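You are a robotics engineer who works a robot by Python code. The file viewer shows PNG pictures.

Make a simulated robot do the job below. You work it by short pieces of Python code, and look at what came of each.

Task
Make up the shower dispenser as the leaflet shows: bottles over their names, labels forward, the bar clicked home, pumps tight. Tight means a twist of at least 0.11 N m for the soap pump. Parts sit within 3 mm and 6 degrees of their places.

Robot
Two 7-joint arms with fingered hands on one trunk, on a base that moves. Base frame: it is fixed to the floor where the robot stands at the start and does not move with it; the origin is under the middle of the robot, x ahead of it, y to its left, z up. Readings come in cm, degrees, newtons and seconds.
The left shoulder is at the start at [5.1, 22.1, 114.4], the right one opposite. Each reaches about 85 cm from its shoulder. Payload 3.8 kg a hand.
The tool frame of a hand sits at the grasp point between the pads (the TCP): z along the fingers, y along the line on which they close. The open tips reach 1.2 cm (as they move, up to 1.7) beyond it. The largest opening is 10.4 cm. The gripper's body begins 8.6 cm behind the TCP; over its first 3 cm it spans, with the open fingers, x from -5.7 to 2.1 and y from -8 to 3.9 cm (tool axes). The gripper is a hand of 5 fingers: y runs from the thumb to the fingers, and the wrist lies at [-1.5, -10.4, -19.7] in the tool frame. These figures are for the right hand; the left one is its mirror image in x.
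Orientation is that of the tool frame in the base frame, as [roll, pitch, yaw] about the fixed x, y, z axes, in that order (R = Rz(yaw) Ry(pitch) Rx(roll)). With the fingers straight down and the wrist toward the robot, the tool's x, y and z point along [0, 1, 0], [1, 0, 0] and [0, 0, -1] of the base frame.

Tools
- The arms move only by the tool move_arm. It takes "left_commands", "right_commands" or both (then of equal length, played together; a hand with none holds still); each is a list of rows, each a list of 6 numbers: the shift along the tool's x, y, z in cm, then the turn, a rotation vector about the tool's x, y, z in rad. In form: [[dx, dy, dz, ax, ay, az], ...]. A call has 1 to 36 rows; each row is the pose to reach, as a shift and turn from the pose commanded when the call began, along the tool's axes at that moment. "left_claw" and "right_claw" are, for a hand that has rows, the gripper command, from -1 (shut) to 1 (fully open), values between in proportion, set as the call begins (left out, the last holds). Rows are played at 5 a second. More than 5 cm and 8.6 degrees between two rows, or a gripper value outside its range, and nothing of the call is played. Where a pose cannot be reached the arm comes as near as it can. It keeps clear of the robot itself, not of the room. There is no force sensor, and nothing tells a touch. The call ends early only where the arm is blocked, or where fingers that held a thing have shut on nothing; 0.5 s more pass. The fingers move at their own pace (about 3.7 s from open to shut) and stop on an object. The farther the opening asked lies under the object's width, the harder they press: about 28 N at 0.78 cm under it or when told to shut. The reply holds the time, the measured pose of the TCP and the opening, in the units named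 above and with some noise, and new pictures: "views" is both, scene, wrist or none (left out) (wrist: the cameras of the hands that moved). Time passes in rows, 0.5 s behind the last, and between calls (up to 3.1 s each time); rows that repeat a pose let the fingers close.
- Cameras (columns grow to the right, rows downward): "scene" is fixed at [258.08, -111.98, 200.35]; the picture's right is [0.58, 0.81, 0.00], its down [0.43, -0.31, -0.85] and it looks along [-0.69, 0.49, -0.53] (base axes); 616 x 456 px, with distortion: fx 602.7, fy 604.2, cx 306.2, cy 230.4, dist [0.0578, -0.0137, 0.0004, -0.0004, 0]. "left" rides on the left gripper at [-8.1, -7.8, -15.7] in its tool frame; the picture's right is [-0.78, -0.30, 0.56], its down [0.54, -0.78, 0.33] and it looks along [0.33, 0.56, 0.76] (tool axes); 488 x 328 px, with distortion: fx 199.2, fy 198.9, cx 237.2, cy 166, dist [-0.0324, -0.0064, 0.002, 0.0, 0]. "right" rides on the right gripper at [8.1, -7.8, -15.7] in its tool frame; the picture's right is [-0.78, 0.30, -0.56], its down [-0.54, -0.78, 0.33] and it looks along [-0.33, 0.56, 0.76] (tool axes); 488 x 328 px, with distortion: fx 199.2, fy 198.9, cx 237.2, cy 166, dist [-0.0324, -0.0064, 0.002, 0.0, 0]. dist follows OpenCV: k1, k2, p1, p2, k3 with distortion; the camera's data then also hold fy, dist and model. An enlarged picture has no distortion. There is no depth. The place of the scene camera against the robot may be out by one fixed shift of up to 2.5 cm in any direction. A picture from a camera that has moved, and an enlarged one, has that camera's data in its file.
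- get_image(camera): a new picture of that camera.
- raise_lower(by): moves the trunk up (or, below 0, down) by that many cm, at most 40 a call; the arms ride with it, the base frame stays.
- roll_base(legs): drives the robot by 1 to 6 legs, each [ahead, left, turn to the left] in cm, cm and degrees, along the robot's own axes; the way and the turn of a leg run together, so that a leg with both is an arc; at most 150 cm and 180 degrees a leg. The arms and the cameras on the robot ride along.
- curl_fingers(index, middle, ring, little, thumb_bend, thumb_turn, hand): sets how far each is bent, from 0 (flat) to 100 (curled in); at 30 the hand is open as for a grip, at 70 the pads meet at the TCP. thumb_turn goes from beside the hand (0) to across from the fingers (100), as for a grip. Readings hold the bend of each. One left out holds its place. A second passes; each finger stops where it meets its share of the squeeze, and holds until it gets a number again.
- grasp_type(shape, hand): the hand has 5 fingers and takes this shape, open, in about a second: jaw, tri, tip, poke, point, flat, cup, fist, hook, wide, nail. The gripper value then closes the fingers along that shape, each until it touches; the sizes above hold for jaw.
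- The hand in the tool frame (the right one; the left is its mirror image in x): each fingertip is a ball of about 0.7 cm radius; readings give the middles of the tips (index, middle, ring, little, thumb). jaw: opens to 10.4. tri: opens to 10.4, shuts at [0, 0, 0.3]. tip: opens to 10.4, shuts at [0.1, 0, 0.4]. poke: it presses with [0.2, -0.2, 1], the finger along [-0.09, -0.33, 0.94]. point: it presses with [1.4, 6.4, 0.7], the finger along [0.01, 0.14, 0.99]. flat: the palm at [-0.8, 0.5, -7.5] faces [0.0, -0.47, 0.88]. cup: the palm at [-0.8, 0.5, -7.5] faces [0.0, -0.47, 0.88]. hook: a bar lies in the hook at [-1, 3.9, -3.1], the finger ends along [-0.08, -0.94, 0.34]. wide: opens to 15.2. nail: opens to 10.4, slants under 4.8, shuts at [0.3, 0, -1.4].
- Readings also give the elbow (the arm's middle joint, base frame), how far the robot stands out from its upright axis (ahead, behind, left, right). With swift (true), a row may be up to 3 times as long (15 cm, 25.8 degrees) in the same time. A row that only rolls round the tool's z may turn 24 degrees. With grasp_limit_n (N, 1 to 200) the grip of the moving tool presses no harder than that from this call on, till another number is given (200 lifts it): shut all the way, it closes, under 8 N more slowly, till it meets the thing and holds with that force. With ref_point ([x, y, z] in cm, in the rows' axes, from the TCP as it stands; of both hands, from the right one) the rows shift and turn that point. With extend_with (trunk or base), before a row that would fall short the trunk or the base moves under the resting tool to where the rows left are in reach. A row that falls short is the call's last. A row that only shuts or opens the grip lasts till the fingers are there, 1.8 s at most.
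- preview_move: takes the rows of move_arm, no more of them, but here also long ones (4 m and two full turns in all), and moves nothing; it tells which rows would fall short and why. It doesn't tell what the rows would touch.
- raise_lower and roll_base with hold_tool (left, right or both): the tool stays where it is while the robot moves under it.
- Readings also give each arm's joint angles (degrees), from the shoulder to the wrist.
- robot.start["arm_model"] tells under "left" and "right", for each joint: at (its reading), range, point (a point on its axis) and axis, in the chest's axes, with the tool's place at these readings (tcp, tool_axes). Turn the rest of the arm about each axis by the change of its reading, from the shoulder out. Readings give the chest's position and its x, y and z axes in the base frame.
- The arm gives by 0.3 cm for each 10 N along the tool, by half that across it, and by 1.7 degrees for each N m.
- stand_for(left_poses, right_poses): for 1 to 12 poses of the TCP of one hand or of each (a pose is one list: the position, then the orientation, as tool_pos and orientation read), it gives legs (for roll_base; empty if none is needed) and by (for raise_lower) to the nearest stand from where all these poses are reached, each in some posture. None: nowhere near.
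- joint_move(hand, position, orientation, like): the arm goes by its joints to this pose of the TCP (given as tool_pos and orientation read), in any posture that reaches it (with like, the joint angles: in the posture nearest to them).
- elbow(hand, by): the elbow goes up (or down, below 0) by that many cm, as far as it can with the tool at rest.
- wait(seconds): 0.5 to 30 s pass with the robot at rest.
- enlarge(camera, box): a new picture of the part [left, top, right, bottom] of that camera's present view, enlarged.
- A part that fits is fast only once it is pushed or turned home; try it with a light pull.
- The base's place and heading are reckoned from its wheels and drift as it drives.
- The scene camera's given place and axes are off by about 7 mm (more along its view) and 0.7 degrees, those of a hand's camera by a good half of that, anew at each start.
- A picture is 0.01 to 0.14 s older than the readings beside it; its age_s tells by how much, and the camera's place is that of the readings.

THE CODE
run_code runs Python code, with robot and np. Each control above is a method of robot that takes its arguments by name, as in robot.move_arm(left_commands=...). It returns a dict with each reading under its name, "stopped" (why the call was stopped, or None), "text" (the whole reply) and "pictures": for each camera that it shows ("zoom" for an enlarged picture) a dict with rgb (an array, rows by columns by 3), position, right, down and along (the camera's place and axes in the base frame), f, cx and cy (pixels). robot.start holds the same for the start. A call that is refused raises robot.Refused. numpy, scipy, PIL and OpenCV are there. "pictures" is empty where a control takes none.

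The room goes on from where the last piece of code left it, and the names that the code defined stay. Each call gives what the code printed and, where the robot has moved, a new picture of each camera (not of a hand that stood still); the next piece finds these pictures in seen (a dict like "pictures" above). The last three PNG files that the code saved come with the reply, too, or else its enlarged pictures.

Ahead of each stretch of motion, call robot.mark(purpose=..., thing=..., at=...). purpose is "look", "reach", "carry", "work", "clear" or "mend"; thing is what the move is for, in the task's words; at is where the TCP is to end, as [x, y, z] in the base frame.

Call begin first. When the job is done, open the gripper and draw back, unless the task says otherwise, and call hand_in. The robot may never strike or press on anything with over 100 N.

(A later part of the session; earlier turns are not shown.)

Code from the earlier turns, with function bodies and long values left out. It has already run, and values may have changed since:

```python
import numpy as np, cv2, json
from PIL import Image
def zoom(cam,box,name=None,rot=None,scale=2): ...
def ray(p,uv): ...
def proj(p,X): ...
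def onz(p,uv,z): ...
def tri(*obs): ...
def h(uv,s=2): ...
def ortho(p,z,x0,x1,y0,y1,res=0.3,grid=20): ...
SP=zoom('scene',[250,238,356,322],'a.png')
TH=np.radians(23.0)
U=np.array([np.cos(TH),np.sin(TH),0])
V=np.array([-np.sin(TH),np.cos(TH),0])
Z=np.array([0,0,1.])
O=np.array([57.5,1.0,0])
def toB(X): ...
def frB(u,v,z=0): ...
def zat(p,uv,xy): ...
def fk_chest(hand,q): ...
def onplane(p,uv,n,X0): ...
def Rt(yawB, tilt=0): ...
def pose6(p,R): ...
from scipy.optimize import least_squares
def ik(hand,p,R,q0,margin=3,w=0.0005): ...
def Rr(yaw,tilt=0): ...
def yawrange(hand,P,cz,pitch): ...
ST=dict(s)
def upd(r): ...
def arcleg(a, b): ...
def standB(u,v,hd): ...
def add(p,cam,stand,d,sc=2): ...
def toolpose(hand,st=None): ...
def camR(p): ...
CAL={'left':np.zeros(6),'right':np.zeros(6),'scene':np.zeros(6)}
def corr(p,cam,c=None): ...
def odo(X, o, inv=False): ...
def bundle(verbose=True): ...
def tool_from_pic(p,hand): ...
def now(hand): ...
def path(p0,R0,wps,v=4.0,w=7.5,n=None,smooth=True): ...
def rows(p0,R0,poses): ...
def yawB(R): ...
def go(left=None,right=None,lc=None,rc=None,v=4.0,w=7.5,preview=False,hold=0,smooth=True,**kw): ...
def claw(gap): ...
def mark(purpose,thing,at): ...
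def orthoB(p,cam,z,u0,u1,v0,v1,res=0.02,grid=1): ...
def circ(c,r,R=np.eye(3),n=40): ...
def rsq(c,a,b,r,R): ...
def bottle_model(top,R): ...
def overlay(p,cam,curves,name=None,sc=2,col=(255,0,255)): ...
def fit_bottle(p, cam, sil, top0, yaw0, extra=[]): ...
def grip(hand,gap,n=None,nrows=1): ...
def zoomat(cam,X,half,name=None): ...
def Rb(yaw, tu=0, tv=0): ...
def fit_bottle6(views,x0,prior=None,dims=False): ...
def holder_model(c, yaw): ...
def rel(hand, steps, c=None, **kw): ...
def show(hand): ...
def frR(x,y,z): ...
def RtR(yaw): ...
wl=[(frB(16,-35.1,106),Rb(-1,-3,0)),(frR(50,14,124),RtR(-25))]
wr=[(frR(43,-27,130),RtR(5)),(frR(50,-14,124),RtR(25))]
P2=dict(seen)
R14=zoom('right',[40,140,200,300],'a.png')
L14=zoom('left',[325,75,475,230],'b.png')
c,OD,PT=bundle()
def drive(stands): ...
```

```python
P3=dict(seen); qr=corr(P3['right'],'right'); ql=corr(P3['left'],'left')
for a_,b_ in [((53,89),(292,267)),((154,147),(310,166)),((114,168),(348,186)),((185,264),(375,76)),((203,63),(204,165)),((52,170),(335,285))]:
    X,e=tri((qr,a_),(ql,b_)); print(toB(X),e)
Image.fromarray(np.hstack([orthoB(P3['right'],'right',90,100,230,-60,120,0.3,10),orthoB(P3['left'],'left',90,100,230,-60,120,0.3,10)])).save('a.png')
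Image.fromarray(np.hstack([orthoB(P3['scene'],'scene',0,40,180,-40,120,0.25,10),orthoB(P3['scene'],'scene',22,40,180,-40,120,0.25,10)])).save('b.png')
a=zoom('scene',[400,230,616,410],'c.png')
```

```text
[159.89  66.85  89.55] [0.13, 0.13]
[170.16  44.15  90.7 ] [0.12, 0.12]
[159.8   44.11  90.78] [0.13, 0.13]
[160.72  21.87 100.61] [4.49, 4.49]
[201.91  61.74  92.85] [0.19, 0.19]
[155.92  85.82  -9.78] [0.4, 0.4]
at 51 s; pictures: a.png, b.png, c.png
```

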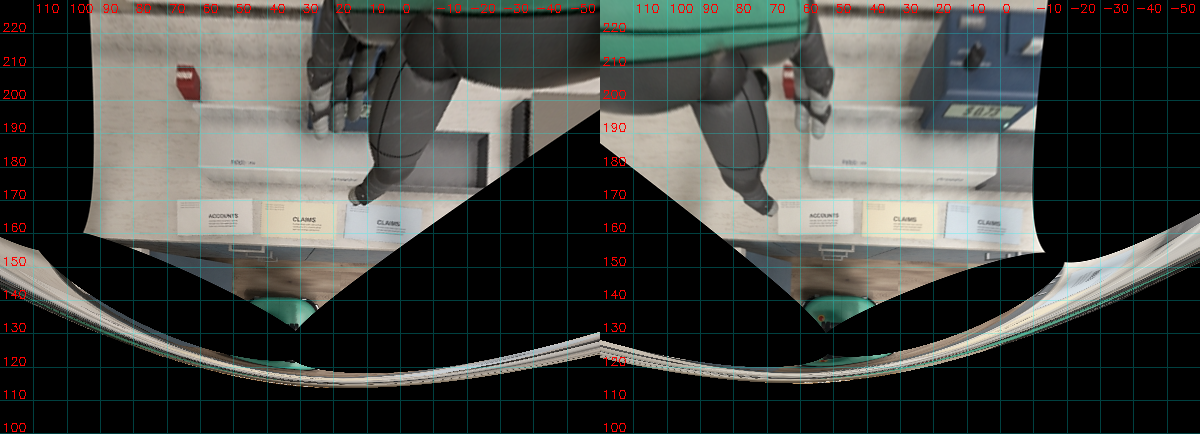

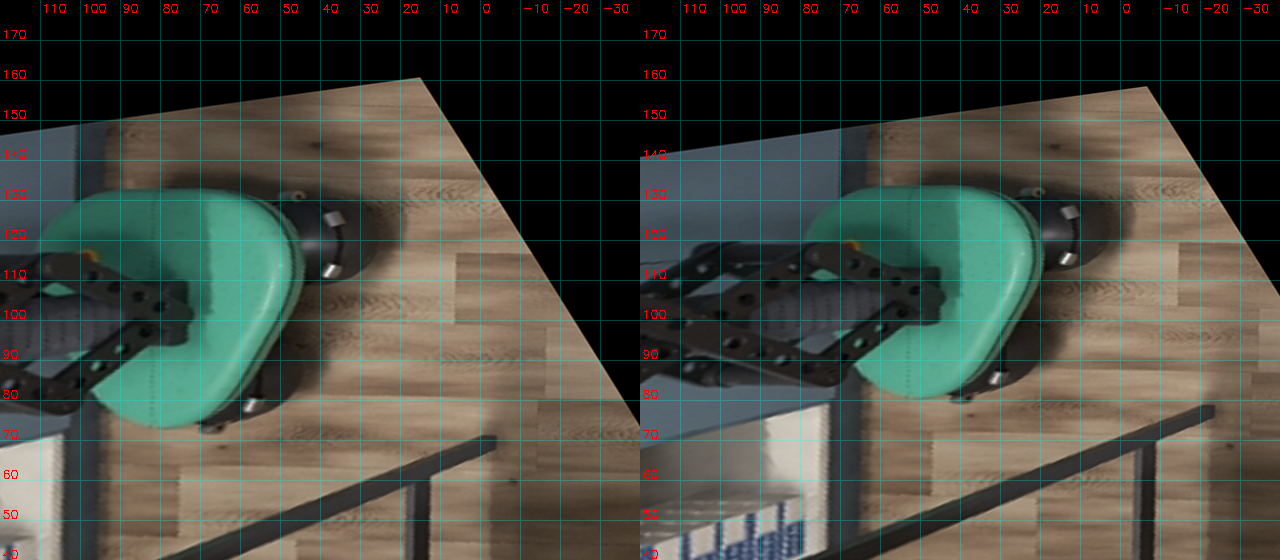

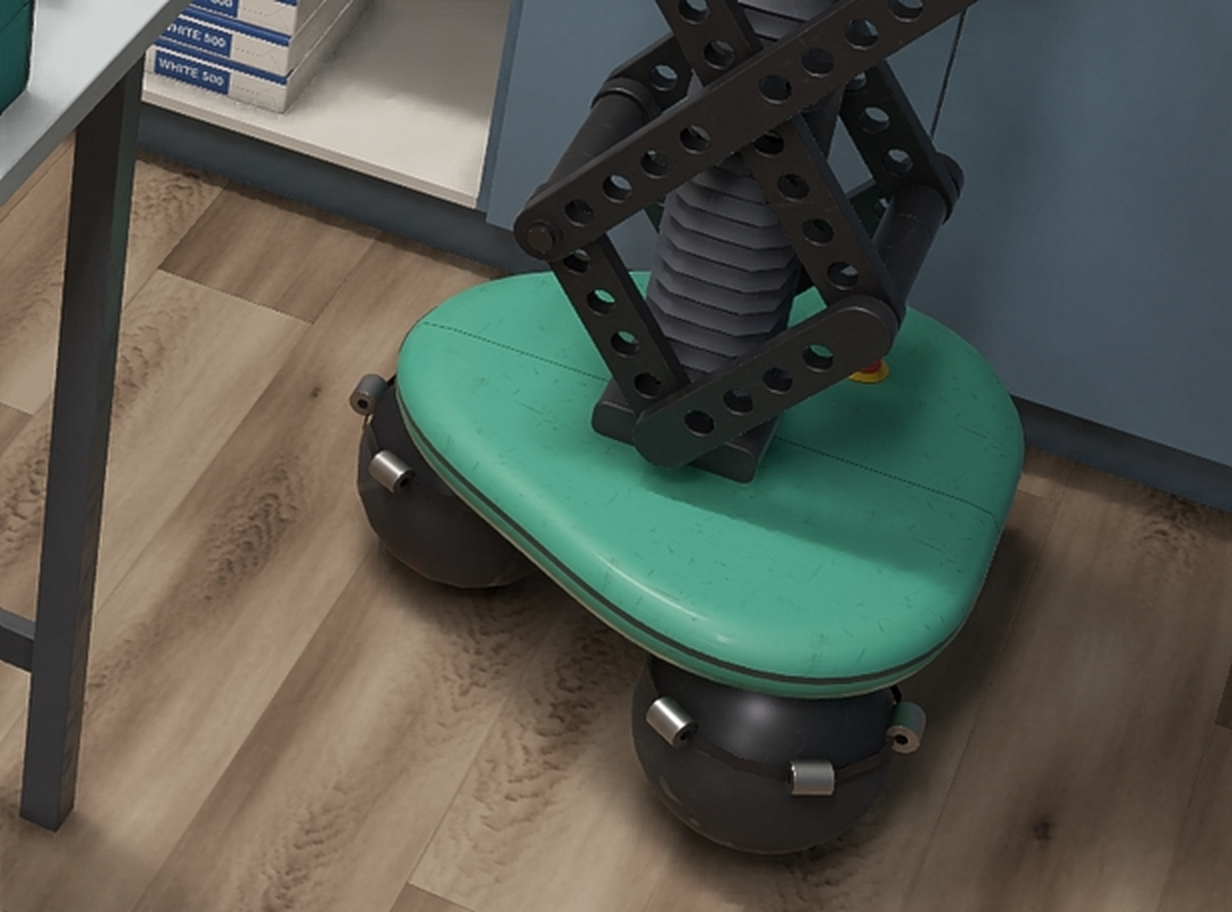

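```python
mark('reach','body wash bottle',frB(68,-100,97.6))
r=drive([(109,36,-179.9),(112,-82,-180)])
P4=dict(r['pictures'])
```

```text
[[  10.37    1.4  -178.4 ]
 [  -2.9   118.     -0.1 ]]
at [107.09 -82.52] -183.1 [57.6, 36.7, 47.6, 48.5] 65.9
at 66 s; pictures: scene, right, left
```

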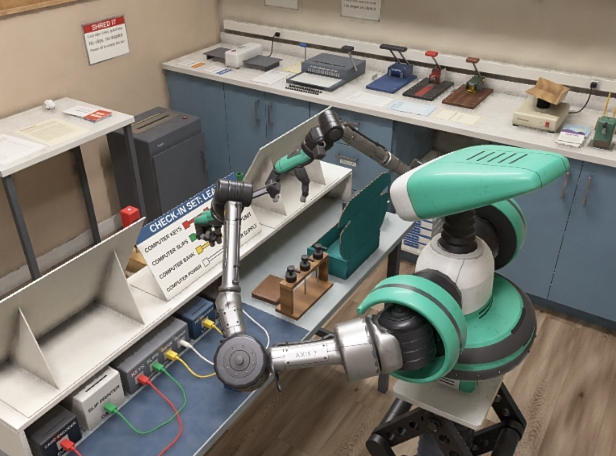

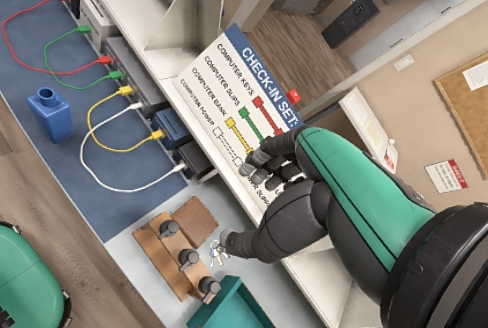

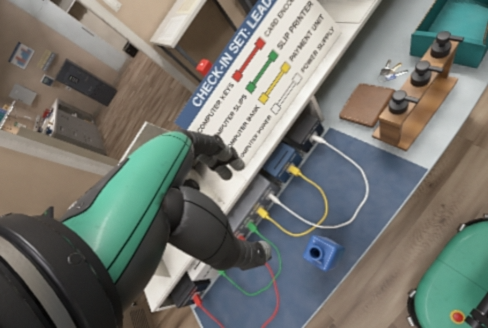

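```python
R15=zoom('right',[120,200,250,310],'a.png')
L15=zoom('left',[350,20,488,155],'b.png')
R16=zoom('right',[10,80,100,148]); L16=zoom('left',[285,225,365,280])
Image.fromarray(np.hstack([R16['rgb'],L16['rgb']])).resize((1952,654),Image.LANCZOS).save('c.png')
```

```text
at 66 s; pictures: a.png, b.png, c.png
```

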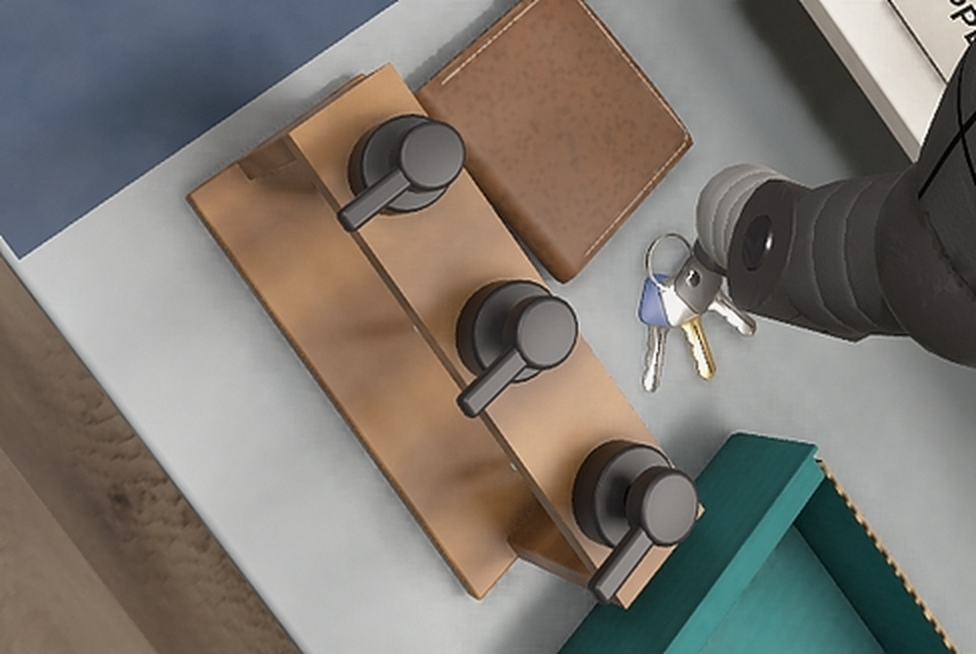

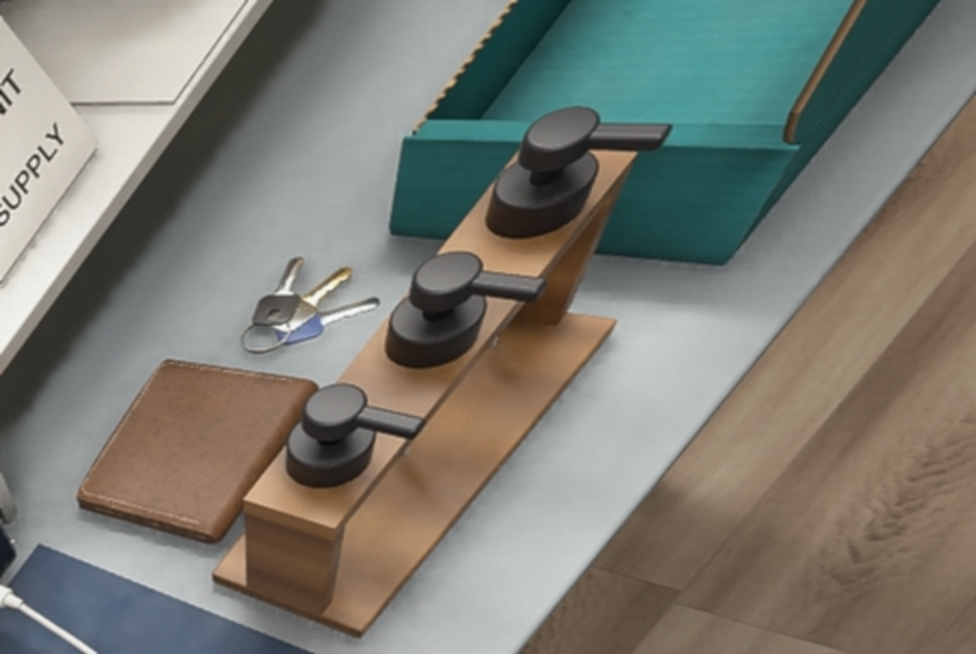

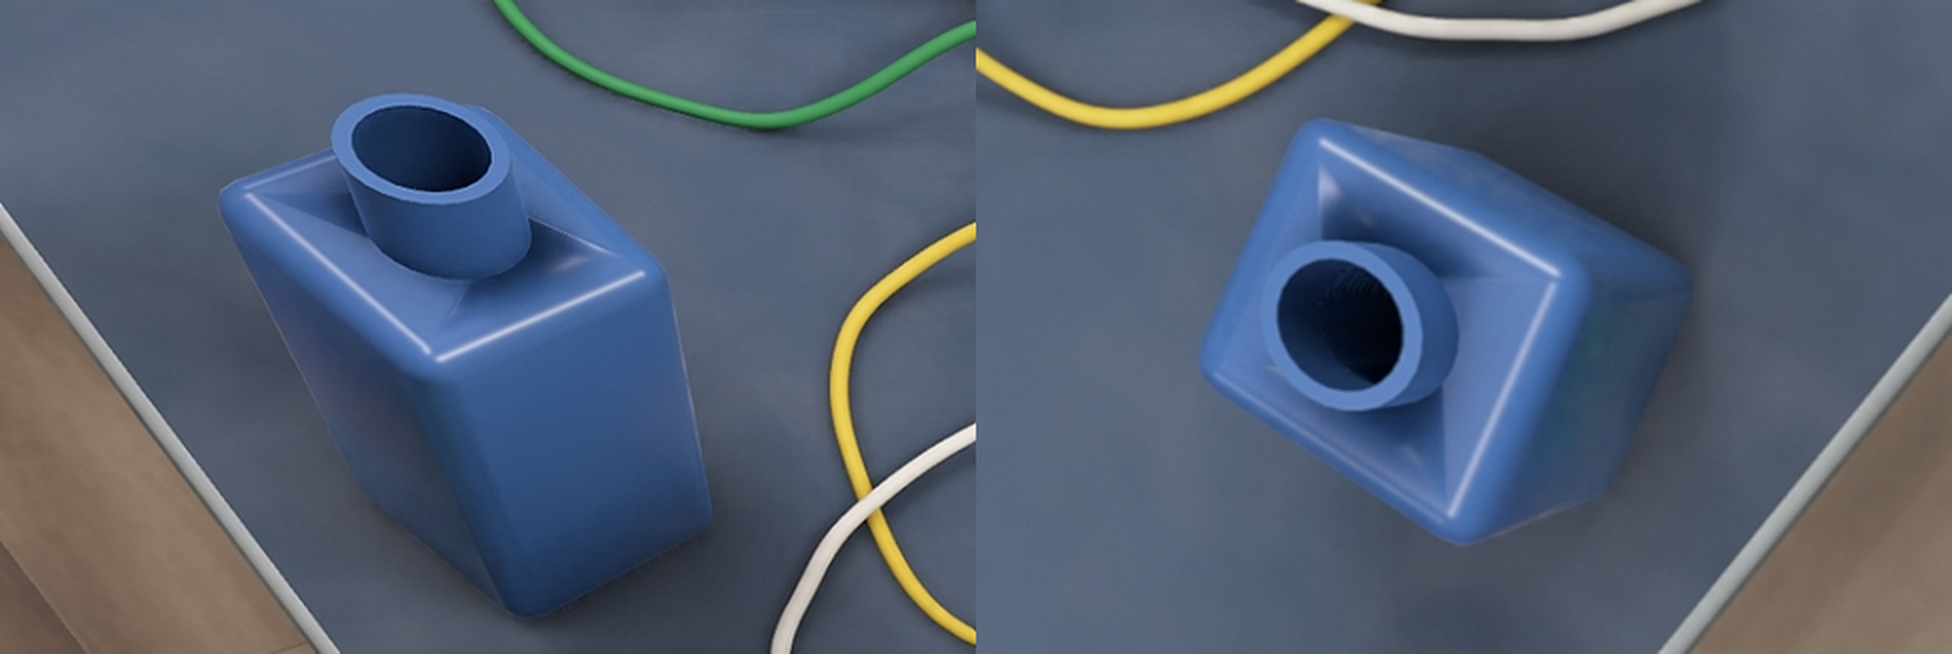

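```python
def T2(a,b,pa,pb): return tri((corr(pa,'right'),h(a)),(corr(pb,'left'),h(b)))
FP={}
for n,a_,b_ in [('A',(432,154),(334,404)),('B',(547,330),(448,272)),('C',(669,505),(561,128)),('topNL',(287,134),(335,527)),('topFL',(389,63),(245,497)),('topNR',(626,610),(637,153)),('baseNL',(187,197),(361,629)),('baseNR',(478,600),(616,319)),('wallet',(692,141),(78,496))]:
    X,e=T2(a_,b_,R15,L15); FP[n]=X; print(n,toB(X),e)
X,e=T2((421,148),(1340-976,325),R16,L16); print('blue',toB(X),e)
vR=(R16,'right',[(260,173),(560,167),(630,230),(675,320),(705,480),(670,553),(570,601),(430,549),(330,423),(250,269)],[(400,94,1.18),(331,137,1.18),(440,204,1.18),(511,160,1.18)],[])
vL=(L16,'left',[(u-976,v) for u,v in [(1280,168),(1215,318),(1260,422),(1420,527),(1540,520),(1620,462),(1675,335),(1600,217),(1400,134)]],[(u-976,v,1.18) for u,v in [(1335,241),(1260,320),(1345,411),(1422,330)]],[])
x,f=fit_bottle6([vL,vR],[*toB(X),100,0,0],[1,1,1,10,.1,.1]); print(x,f); BX=x
def pump_model(c,R,sp):
    # c collar bottom centre, R z down, sp = spout direction
    up=-R[:,2]; w=np.cross(up,sp)
    return [circ(c,1.6,R),circ(c+1.55*up,1.6,R),circ(c+3.0*up,1.07,R),circ(c+4.05*up,1.07,R),np.array([c,c-9.8*up]),np.array([c+3.8*up+sp*1+w*.33,c+3.8*up+sp*3.1+w*.33,c+3.8*up+sp*3.1-w*.33,c+3.8*up+sp*1-w*.33])]
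def dirB(a): return np.cos(np.radians(a))*U+np.sin(np.radians(a))*V
m=sum([pump_model(FP[n]-4.1*Z,Rt(0),dirB(-3)) for n in 'ABC'],[])
overlay(R15,'right',m,'a.png'); overlay(L15,'left',m,'b.png')
wl=[(frB(x[0],x[1],105),Rt(x[3])),(frB(x[0],x[1],97.6),Rt(x[3]))]
for n in 'AC':
    wr=[(FP[n]+3*Z,Rt(-93)),(FP[n]-3*Z,Rt(-93))]
    r=go(left=wl,right=wr,preview=True)
```

```text
A [ 57.22 -64.56 101.96] [0.16, 0.16]
B [ 58.1  -57.94 101.98] [0.2, 0.2]
C [ 58.74 -51.09 102.01] [0.18, 0.18]
topNL [ 59.06 -67.77  97.83] [0.13, 0.13]
topFL [ 55.18 -67.4   97.97] [0.14, 0.14]
topNR [ 60.82 -47.91  97.45] [0.17, 0.17]
baseNL [ 60.98 -67.89  88.  ] [0.06, 0.06]
baseNR [ 62.75 -48.38  87.85] [0.12, 0.12]
wallet [ 17.55 -37.18  31.09] [0.91, 0.91]
blue [ 59.12 -96.11 101.12] [0.17, 0.17]
[ 59.08 -96.12 101.1   98.31   0.02   0.04] [-0.2  -0.22  0.06  0.08  0.2   0.16  0.17  0.01 -0.04 -0.1  -0.14  0.13  0.17 -0.02  0.22  0.21  0.14  0.14  0.04 -0.07 -0.12 -0.16 -0.14  0.04 -0.12 -0.03
  0.15 -0.   -0.   -0.   -0.01  0.01  0.01]
12 every row is in reach
left fingertips at the last pose, as now bent (base frame): [[148.0, -60.6, 97.3], [146.4, -61.5, 97.3], [147.7, -66.6, 103.2], [146.8, -67.3, 103.9], [151.7, -68.5, 97.4]]
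right fingertips at the last pose, as now bent (base frame): [[137.2, -39.1, 98.7], [135.6, -39.6, 98.7], [134.1, -40.2, 99.1], [132.7, -41.0, 100.3], [134.2, -32.7, 98.8]]
12 every row is in reach
left fingertips at the last pose, as now bent (base frame): [[148.0, -60.6, 97.3], [146.4, -61.5, 97.3], [147.7, -66.6, 103.2], [146.8, -67.3, 103.9], [151.7, -68.5, 97.4]]
right fingertips at the last pose, as now bent (base frame): [[133.3, -26.1, 98.8], [131.7, -26.6, 98.8], [130.2, -27.3, 99.2], [128.9, -28.0, 100.4], [130.3, -19.7, 98.9]]
at 66 s; pictures: scene, a.png, b.png
```

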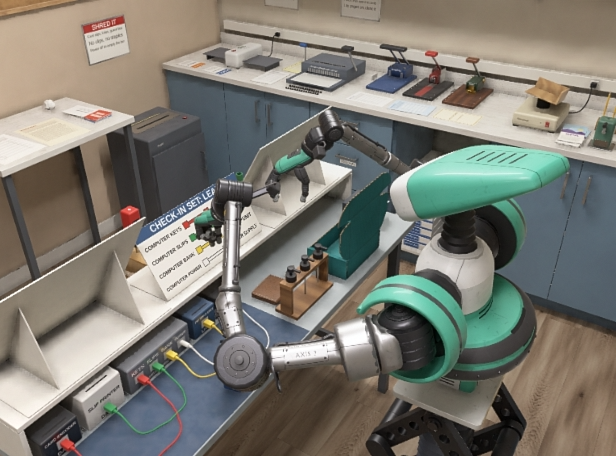

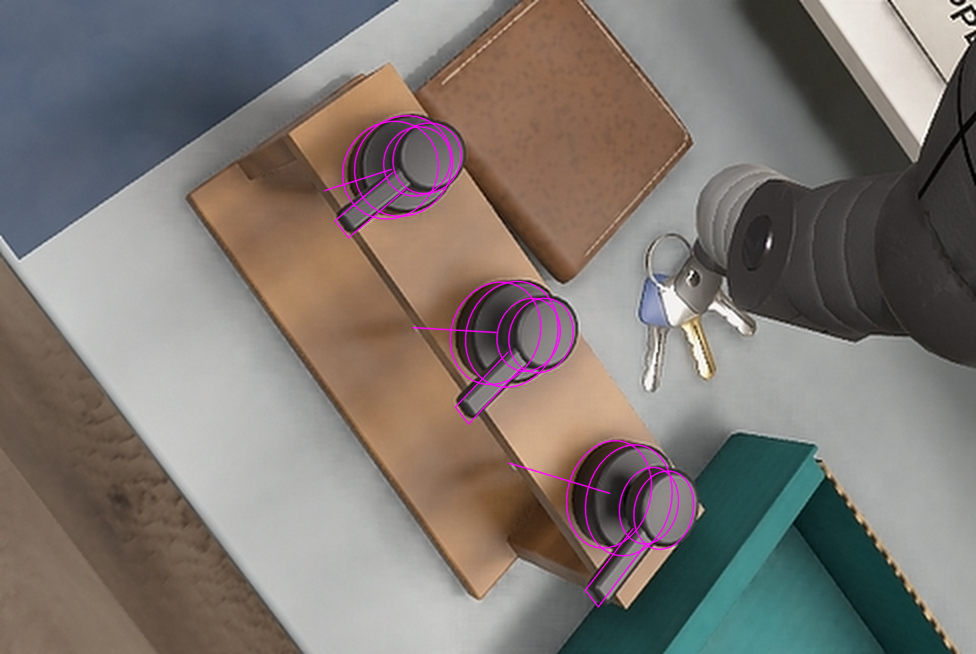

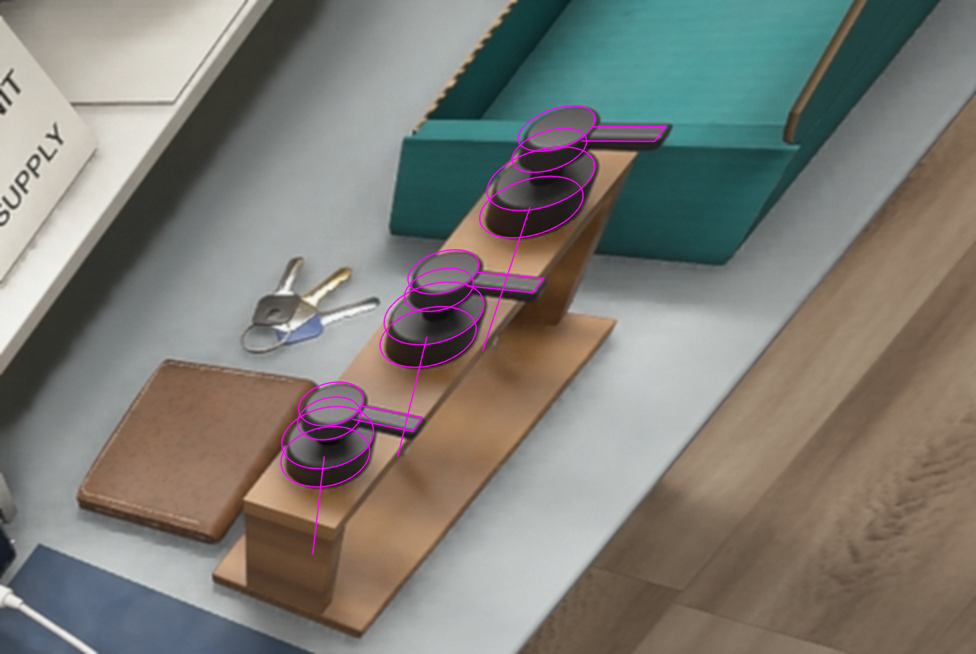

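```python
qr=corr(P4['right'],'right'); ql=corr(P4['left'],'left')
E=[toB(onz(qr,uv,86.6)) for uv in [(0,97),(103,245),(160,327)]]+[toB(onz(ql,uv,86.6)) for uv in [(312,327),(428,170),(487,85)]]; print(np.array(E))
def reanchor(Xreck,uv_true,drot):
    global TH,U,V,O
    TH=TH+np.radians(drot); U=np.array([np.cos(TH),np.sin(TH),0]); V=np.array([-np.sin(TH),np.cos(TH),0])
    O=np.array([Xreck[0],Xreck[1],0])-uv_true[0]*U-uv_true[1]*V
    x=ST['robot x, y, heading']; print('robot in bench frame',toB(x)[:2],x[2]-np.degrees(TH))
BT=frB(*BX[:3]); BYaw=BX[3]+3.0
HOLD={n:toB(odo(PT[n],OD[1])) for n in PT}
reanchor(FP['B'],(64.7,-60.3),-3.0)
print(toB(BT),[toB(FP[n]) for n in 'ABC'])
a=zoom('scene',[290,160,420,290],'a.png')
qa=corr(a,'scene')
for n,uv in zip('ABC',[(485,321),(637,200),(780,78)]): print(toB(onz(SP,h(uv),101.9)))
b=zoom('left',[390,0,488,80],'b.png')
```

```text
Traceback (most recent call last):
  File "code45", line 2, in <module>
    qr=corr(P4['right'],'right'); ql=corr(P4['left'],'left')
            ~~^^^^^^^^^
KeyError: 'right'
at 66 s; pictures: none, as the robot has not moved
```

```python
def pics(): return {k:robot.get_image(camera=k)['pictures'][k] for k in ('left','right','scene')}
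P4=pics()
qr=corr(P4['right'],'right'); ql=corr(P4['left'],'left')
E=[toB(onz(qr,uv,86.6)) for uv in [(0,97),(103,245),(160,327)]]+[toB(onz(ql,uv,86.6)) for uv in [(312,327),(428,170),(487,85)]]; print(np.array(E))
def reanchor(Xreck,uv_true,drot):
    global TH,U,V,O
    TH=TH+np.radians(drot); U=np.array([np.cos(TH),np.sin(TH),0]); V=np.array([-np.sin(TH),np.cos(TH),0])
    O=np.array([Xreck[0],Xreck[1],0])-uv_true[0]*U-uv_true[1]*V
    x=ST['robot x, y, heading']; print('robot in bench frame',toB(x)[:2],x[2]-np.degrees(TH))
BT=frB(*BX[:3]); BYaw=BX[3]+3.0
HOLD={n:toB(odo(PT[n],OD[1])) for n in PT}
print([toB(onz(SP,h(uv),101.9)) for uv in [(485,321),(637,200),(780,78)]])
O0,U0,V0=O.copy(),U.copy(),V.copy()
def toB0(X): X=np.array(X,float)-O0; return np.array([X@U0,X@V0,X[2]])
reanchor(FP['B'],(64.7,-60.3),-3.0)
print(toB(BT),[toB(FP[n]) for n in 'ABC'])
a=zoom('scene',[290,160,420,290],'a.png')
b=zoom('left',[390,0,488,80],'b.png')
```

```text
[[  63.55 -108.51   86.6 ]
 [  66.19  -69.88   86.6 ]
 [  68.72  -48.42   86.6 ]
 [  64.25 -112.     86.6 ]
 [  66.21  -70.15   86.6 ]
 [  68.25  -47.7    86.6 ]]
[array([ 63.99, -65.86, 101.9 ]), array([ 64.43, -59.04, 101.9 ]), array([ 64.66, -51.92, 101.9 ])]
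robot in bench frame [114.91 -82.28] -180.1
[ 67.68 -98.37 101.1 ] [array([ 64.17, -66.95, 101.96]), array([ 64.7 , -60.3 , 101.98]), array([ 64.98, -53.43, 102.01])]
at 66 s; pictures: a.png, b.png
```

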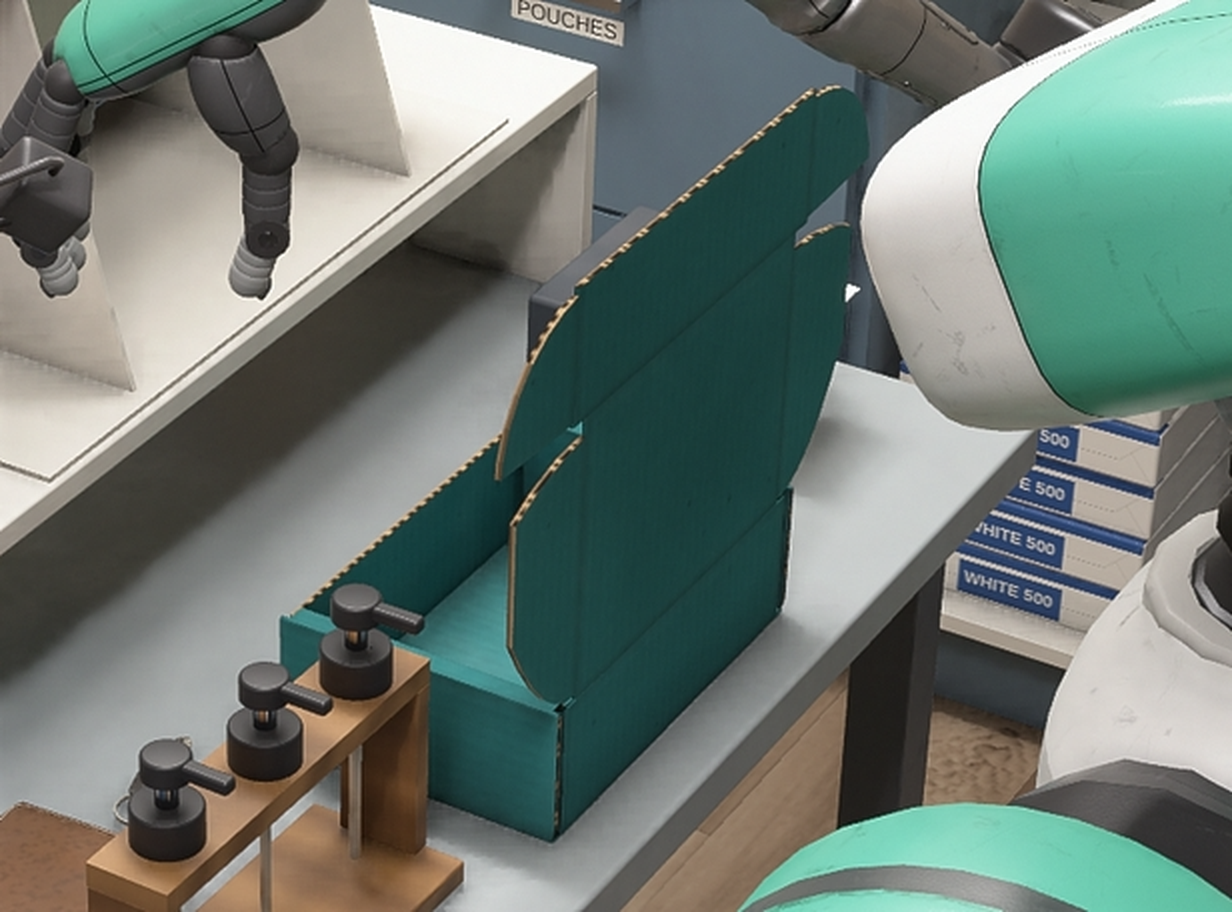

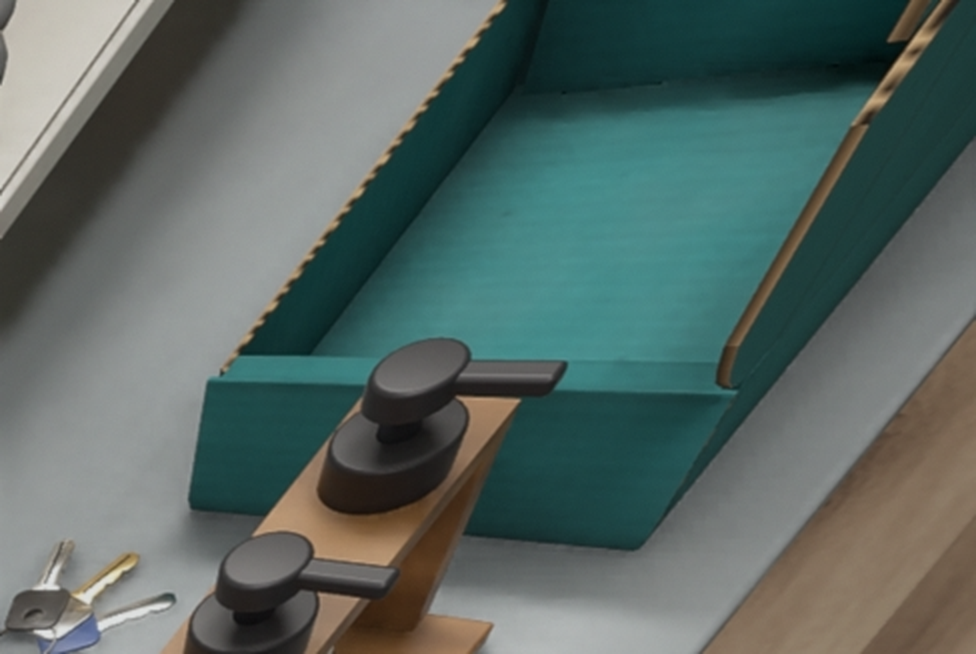

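```python
mark('reach','body wash bottle',BT-3.1*Z)
r=upd(robot.grasp_type(shape='tri',hand='right'))
p,R=now('right')
wl=[(BT+np.array([0,0,9]),Rt(BYaw+6)),(BT+2.3*Z,Rt(BYaw))]
wr=[(FP['A']+10*Z,Rt(-100)),(FP['A']+3*Z,Rt(-91))]
r=go(left=wl,right=wr,lc=claw(7.2),rc=claw(4.9),views='both')
L17=zoomat('left',BT-5*Z,75); R17=zoomat('right',FP['A']-3*Z,75)
overlay(L17,'left',bottle_model(BT,Rt(BYaw)),'a.png')
m=sum([pump_model(FP[n]-4.1*Z,Rt(0),dirB(0)) for n in 'ABC'],[])
overlay(R17,'right',m,'b.png');
```

```text
left joints allow a turn about the tool's z of [140.0, -190.0]
right joints allow a turn about the tool's z of [220.0, -110.0]
left B [ 67.78 -98.48 103.28] yaw 101.5 zax [0.13 0.07] | read [ 67.65 -98.56 103.31] 101.4 [0.08 0.12] gap 7.06 q [48.0, 48.7, -38.7, 99.5, 89.5, -80.4, -42.2] elb [  95.64 -124.89  113.93]
right B [ 64.19 -66.83 105.13] yaw -90.9 zax [-0.01  0.28] | read [ 64.16 -66.9  105.06] -90.9 [-0.09  0.4 ] gap 4.92 q [61.1, 39.7, -47.0, 83.7, 93.9, -86.7, -54.9] elb [ 91.63 -42.71 116.1 ]
at 70 s; pictures: scene, right, left, a.png, b.png
```

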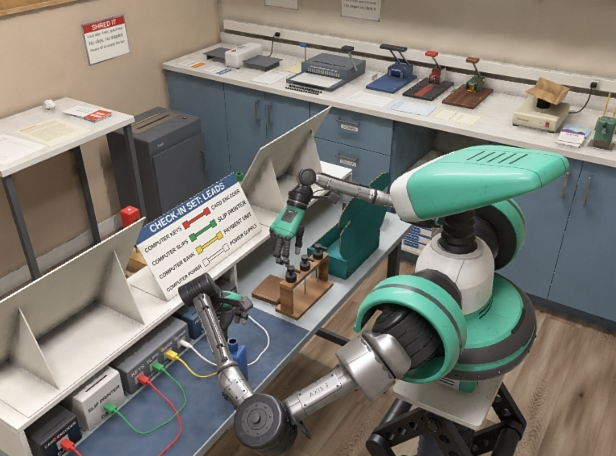

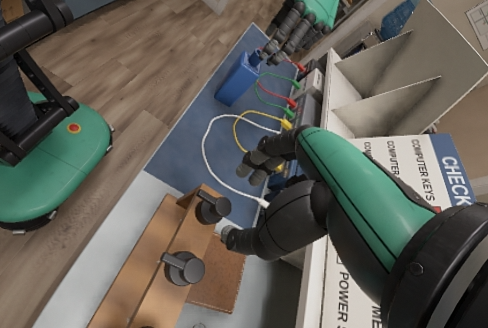

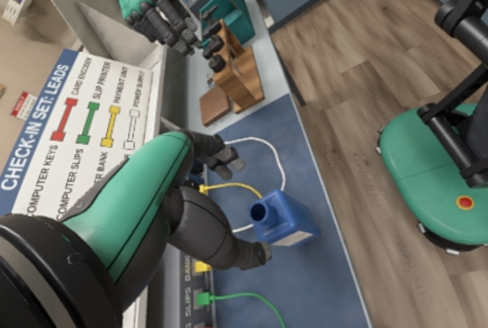

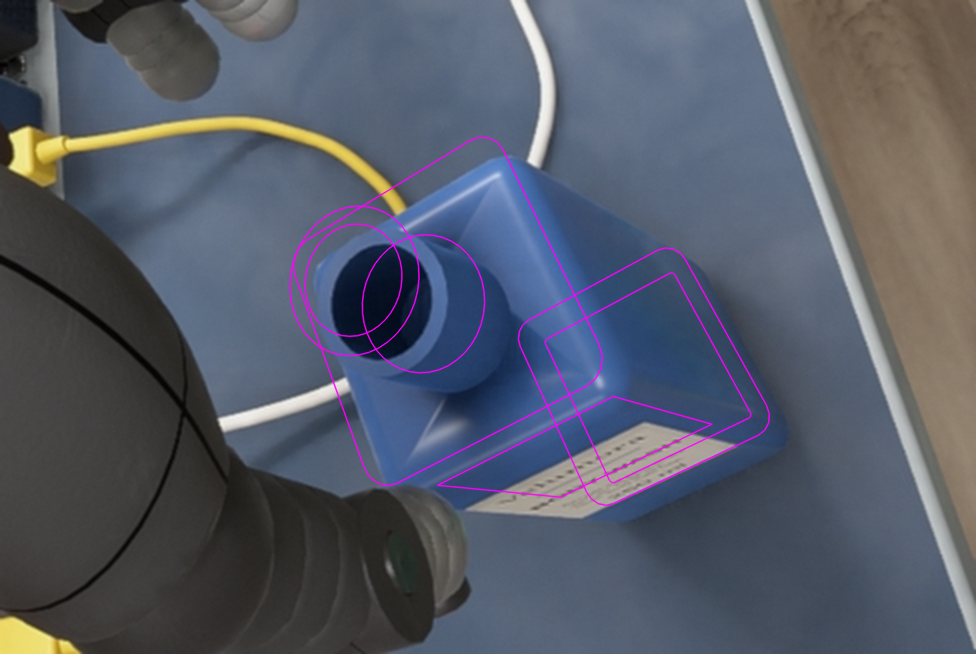

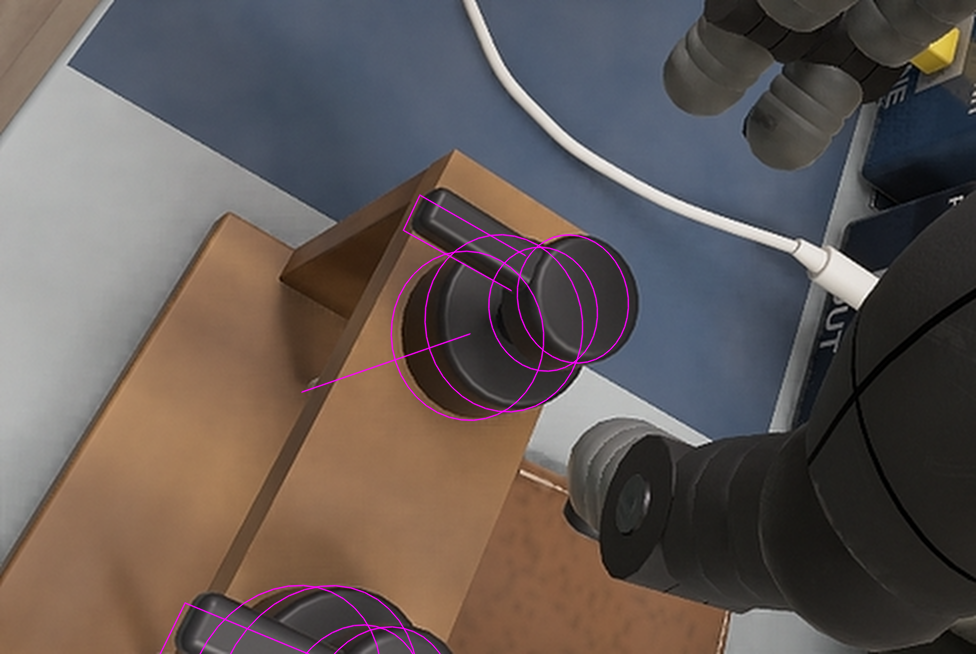

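```python
R18=zoomat('right',BT-6*Z,45,'a.png'); L18=zoomat('left',FP['A']-2*Z,45,'b.png')
vL=(L17,'left',[(470,167),(420,203),(540,168),(670,244),(715,294),(778,410),(750,467),(650,513),(540,517),(355,400),(375,455)],[(385,224,1.18),(447,297,1.18),(375,377,1.18),(314,305,1.18),(510,320,1.18,1),(450,392,1.18,1)],[])
x,f=fit_bottle6([vL],[*toB(BT)[:2],100.9,101,0,0],[1,1,.3,10,.1,.1]); print(x,f)
for n,uv0,uv in [('A',(432,154),(584,296)),('topNL',(287,134),(455,149)),('baseNL',(187,197),(230,212))]:
    X,e=tri((corr(R15,'right'),h(uv0)),(corr(R17,'right'),h(uv))); print(n,toB(X),e,toB(FP[n]))
def cyl_sd(P,r,z0,z1,rr):
    a=np.hypot(P[:,0],P[:,1])-(r-rr); b=np.abs(P[:,2]-(z0+z1)/2)-((z1-z0)/2-rr)
    return np.hypot(np.maximum(a,0),np.maximum(b,0))+np.minimum(np.maximum(a,b),0)-rr
PD=np.array([1.56,1.6,1.07,3.0,4.1,9.7,0.24]) # collar r,h, head r, z0,z1, tube length, tube r
def fit_pump(views,x0,prior,dims=False):
    data=[[(k,ray(corr(p,cam),h(uv))) for k,l in d.items() for uv in l] for p,cam,d in views]
    def res(x):
        c=frB(*x[:3]); R=Rb(0,*x[3:5]); D=x[5:] if dims else PD; out=[]
        for dd in data:
            for k,(o,d) in dd:
                t=(c-o)@d+np.arange(-12,14,0.02); P=(o+np.outer(t,d)-c)@R; P[:,2]*=-1
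                if k=='c': out.append(cyl_sd(P,D[0],0,D[1],0.15).min())
                if k=='h': out.append(cyl_sd(P,D[2],D[3],D[4],0.15).min())
                if k=='t': out.append(cyl_sd(P,D[6],-D[5],0,0.1).min())
                if k=='a': n=np.cross(d,R[:,2]); out.append((c-o)@n/np.linalg.norm(n))
                if k in('top','end'):
                    w=c+R[:,2]*(-D[4] if k=='top' else D[5])-o; out+=list(w-d*(w@d))
        return np.r_[out,(x-np.array(x0))/np.array(prior)*0.03]
    so=least_squares(res,np.array(x0,float),jac=lambda x:np.array([(res(x+e)-res(x-e))/0.02 for e in np.eye(len(x0))*0.01]).T); return so.x,so.fun
vP=(R17,'right',dict(c=[(402,335),(420,279),(428,396),(470,414),(540,404),(572,381)],h=[(585,235),(638,295),(600,359),(622,252)],top=[(584,296)]))
xp,f=fit_pump([vP],[*toB(FP['A']-4.1*Z),0,0,*PD],[1,1,.2,.1,.1]+[.05]*7,dims=True); print(xp,f)
BX=x
```

```text
[ 68.03 -98.8  100.98 101.02  -0.1   -0.06] [ 0.04 -0.06  0.02  0.08 -0.04 -0.07  0.01  0.02  0.03 -0.04 -0.04  0.04  0.01  0.01  0.04 -0.01  0.    0.01 -0.01  0.01  0.   -0.03 -0.02]
A [ 64.07 -66.97 102.13] [0.02, 0.02] [ 64.17 -66.95 101.96]
topNL [ 66.05 -70.06  98.02] [0.03, 0.03] [ 66.17 -70.06  97.83]
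baseNL [ 67.98 -70.08  88.21] [0.09, 0.09] [ 68.1  -70.08  88.  ]
[ 64.06 -67.01  97.98  -0.    -0.     1.58   1.61   1.09   3.     4.12   9.7    0.24] [ 0.02 -0.01  0.03 -0.03 -0.01  0.02 -0.03  0.02 -0.02  0.05 -0.01 -0.03  0.02 -0.   -0.    0.02 -0.   -0.    0.01  0.01  0.01  0.    0.01  0.    0.  ]
at 70 s; pictures: a.png, b.png
```

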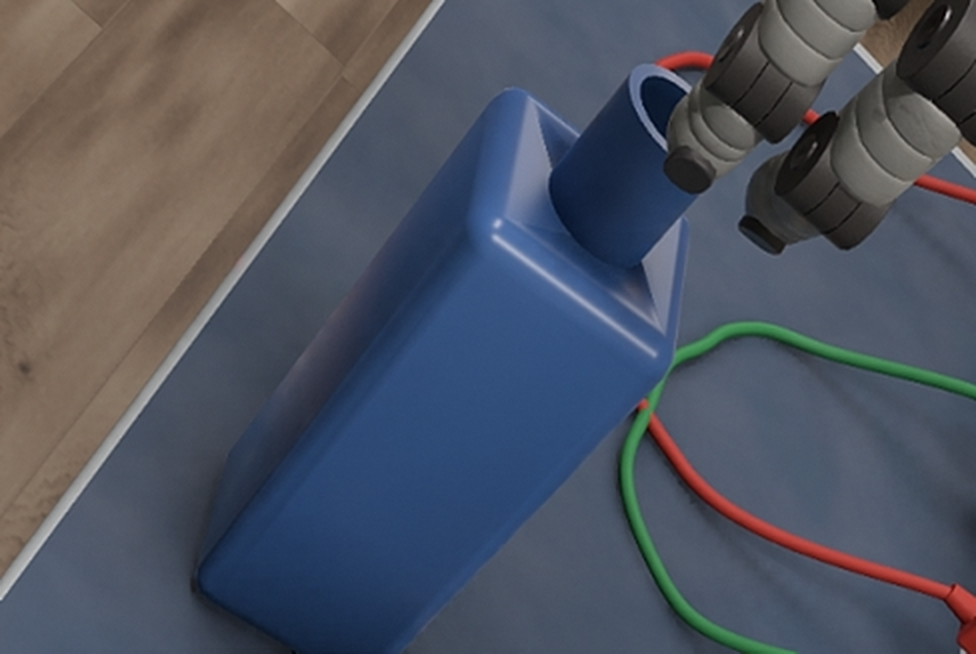

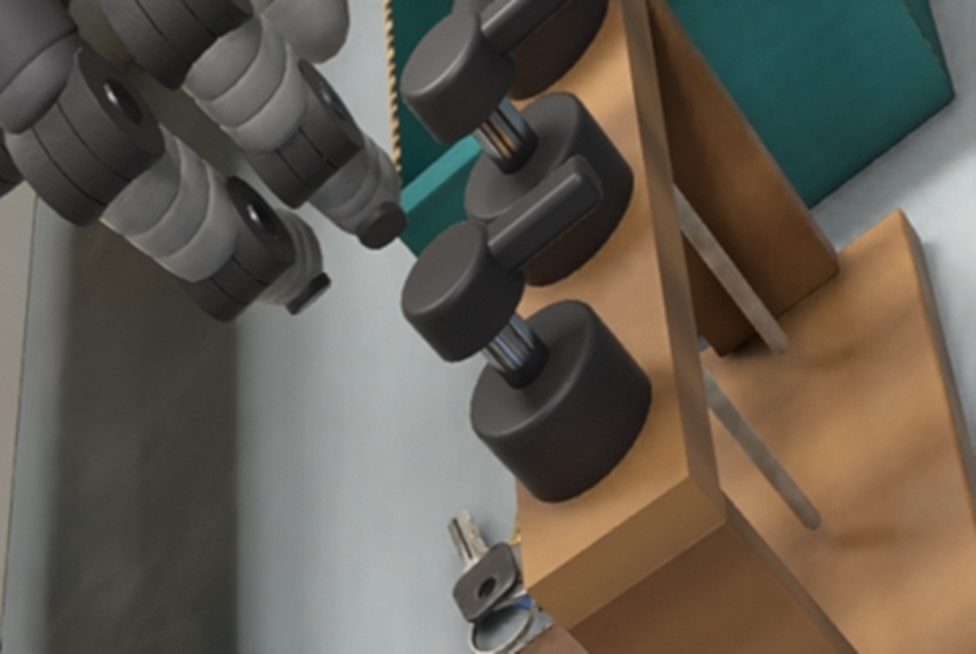

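```python
vP2=(L18,'left',dict(c=[(471,410),(485,370),(500,461),(560,501),(610,465),(651,395),(620,344),(570,300)],h=[(402,300),(425,250),(470,220),(425,336),(455,361),(523,290)],end=[(815,523)],t=[(750,432),(742,448)]))
xq,f=fit_pump([vP,vP2],[*xp[:3],0,0,*PD],[1,1,.5,.1,.1]+[.1]*7,dims=True); print(xq,f)
vR=(R18,'right',[(470,137),(330,317),(240,437),(205,530),(250,623),(480,565),(620,425),(683,300),(545,108)],[(650,65,1.18),(629,90,1.18),(655,143,1.18),(553,200,1.18,1),(600,257,1.18,1)],[])
x,f=fit_bottle6([vL,vR],[*toB(BT)[:2],100.9,101,0,0],[1,1,.3,10,.1,.1]); print(x,f)
mark('reach','body wash bottle',frB(68.03,-98.8,97.95))
wl=[(frB(68.03,-98.8,101),Rt(101)),(frB(68.03,-98.8,97.95),Rt(101))]
wr=[(frB(64.06,-67.0,102.5),Rt(-91)),(frB(64.06,-67.0,99.2),Rt(-91))]
r=go(left=wl,right=wr,v=2,lc=claw(6.6))
L17=zoomat('left',BT-5*Z,75); R17=zoomat('right',FP['A']-3*Z,60); L18=zoomat('left',FP['A']-3*Z,45,'c.png')
overlay(L17,'left',bottle_model(frB(*BX[:3]),Rt(BX[3])),'a.png')
overlay(R17,'right',pump_model(frB(*xp[:3]),Rt(0),dirB(0)),'b.png');
```

```text
[ 64.47 -66.92  97.61   2.74   1.02   1.61   1.67   1.07   2.79   4.48   6.07   1.86] [-0.39 -0.4  -0.22  0.01  0.24  0.42 -0.03  0.23  0.14  0.18  0.15  0.02 -0.05 -0.05 -0.16  0.14  0.32  0.23  0.21 -0.22 -0.25 -0.18 -0.41 -0.13 -0.01  0.02
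  0.01 -1.31 -1.28 -0.42  0.23 -0.09  0.01  0.   -0.02  0.82  0.31  0.01  0.02 -0.   -0.06  0.11 -1.09  0.49]
[ 67.7  -98.76 100.83 100.49  -0.04   0.11] [ 0.01 -0.09  0.23  0.27  0.21  0.21  0.11  0.14  0.02 -0.25 -0.26  0.16  0.27 -0.03 -0.2   0.26 -0.01 -0.29 -0.19 -0.17 -0.18 -0.09  0.22  0.32  0.27 -0.07
 -0.13 -0.27 -0.02 -0.27  0.01  0.   -0.01 -0.01 -0.   -0.01  0.03]
left joints allow a turn about the tool's z of [140.0, -190.0]
right joints allow a turn about the tool's z of [140.0, -110.0]
left B [ 68.01 -98.84  97.94] yaw 100.9 zax [-0.11 -0.17] | read [ 67.9  -98.97  98.01] 100.8 [-0.28 -0.15] gap 6.63 q [43.2, 49.3, -41.1, 97.9, 87.9, -74.7, -47.1] elb [  97.26 -124.72  113.02]
right B [ 64.18 -67.14  99.  ] yaw -91.0 zax [ 0.28 -0.03] | read [ 64.02 -67.22  99.11] -91.0 [ 0.2 -0.1] gap 4.92 q [55.5, 38.7, -48.2, 81.2, 91.6, -81.7, -59.6] elb [ 92.54 -43.37 114.45]
at 71 s; pictures: scene, right, left, c.png, a.png, b.png
```

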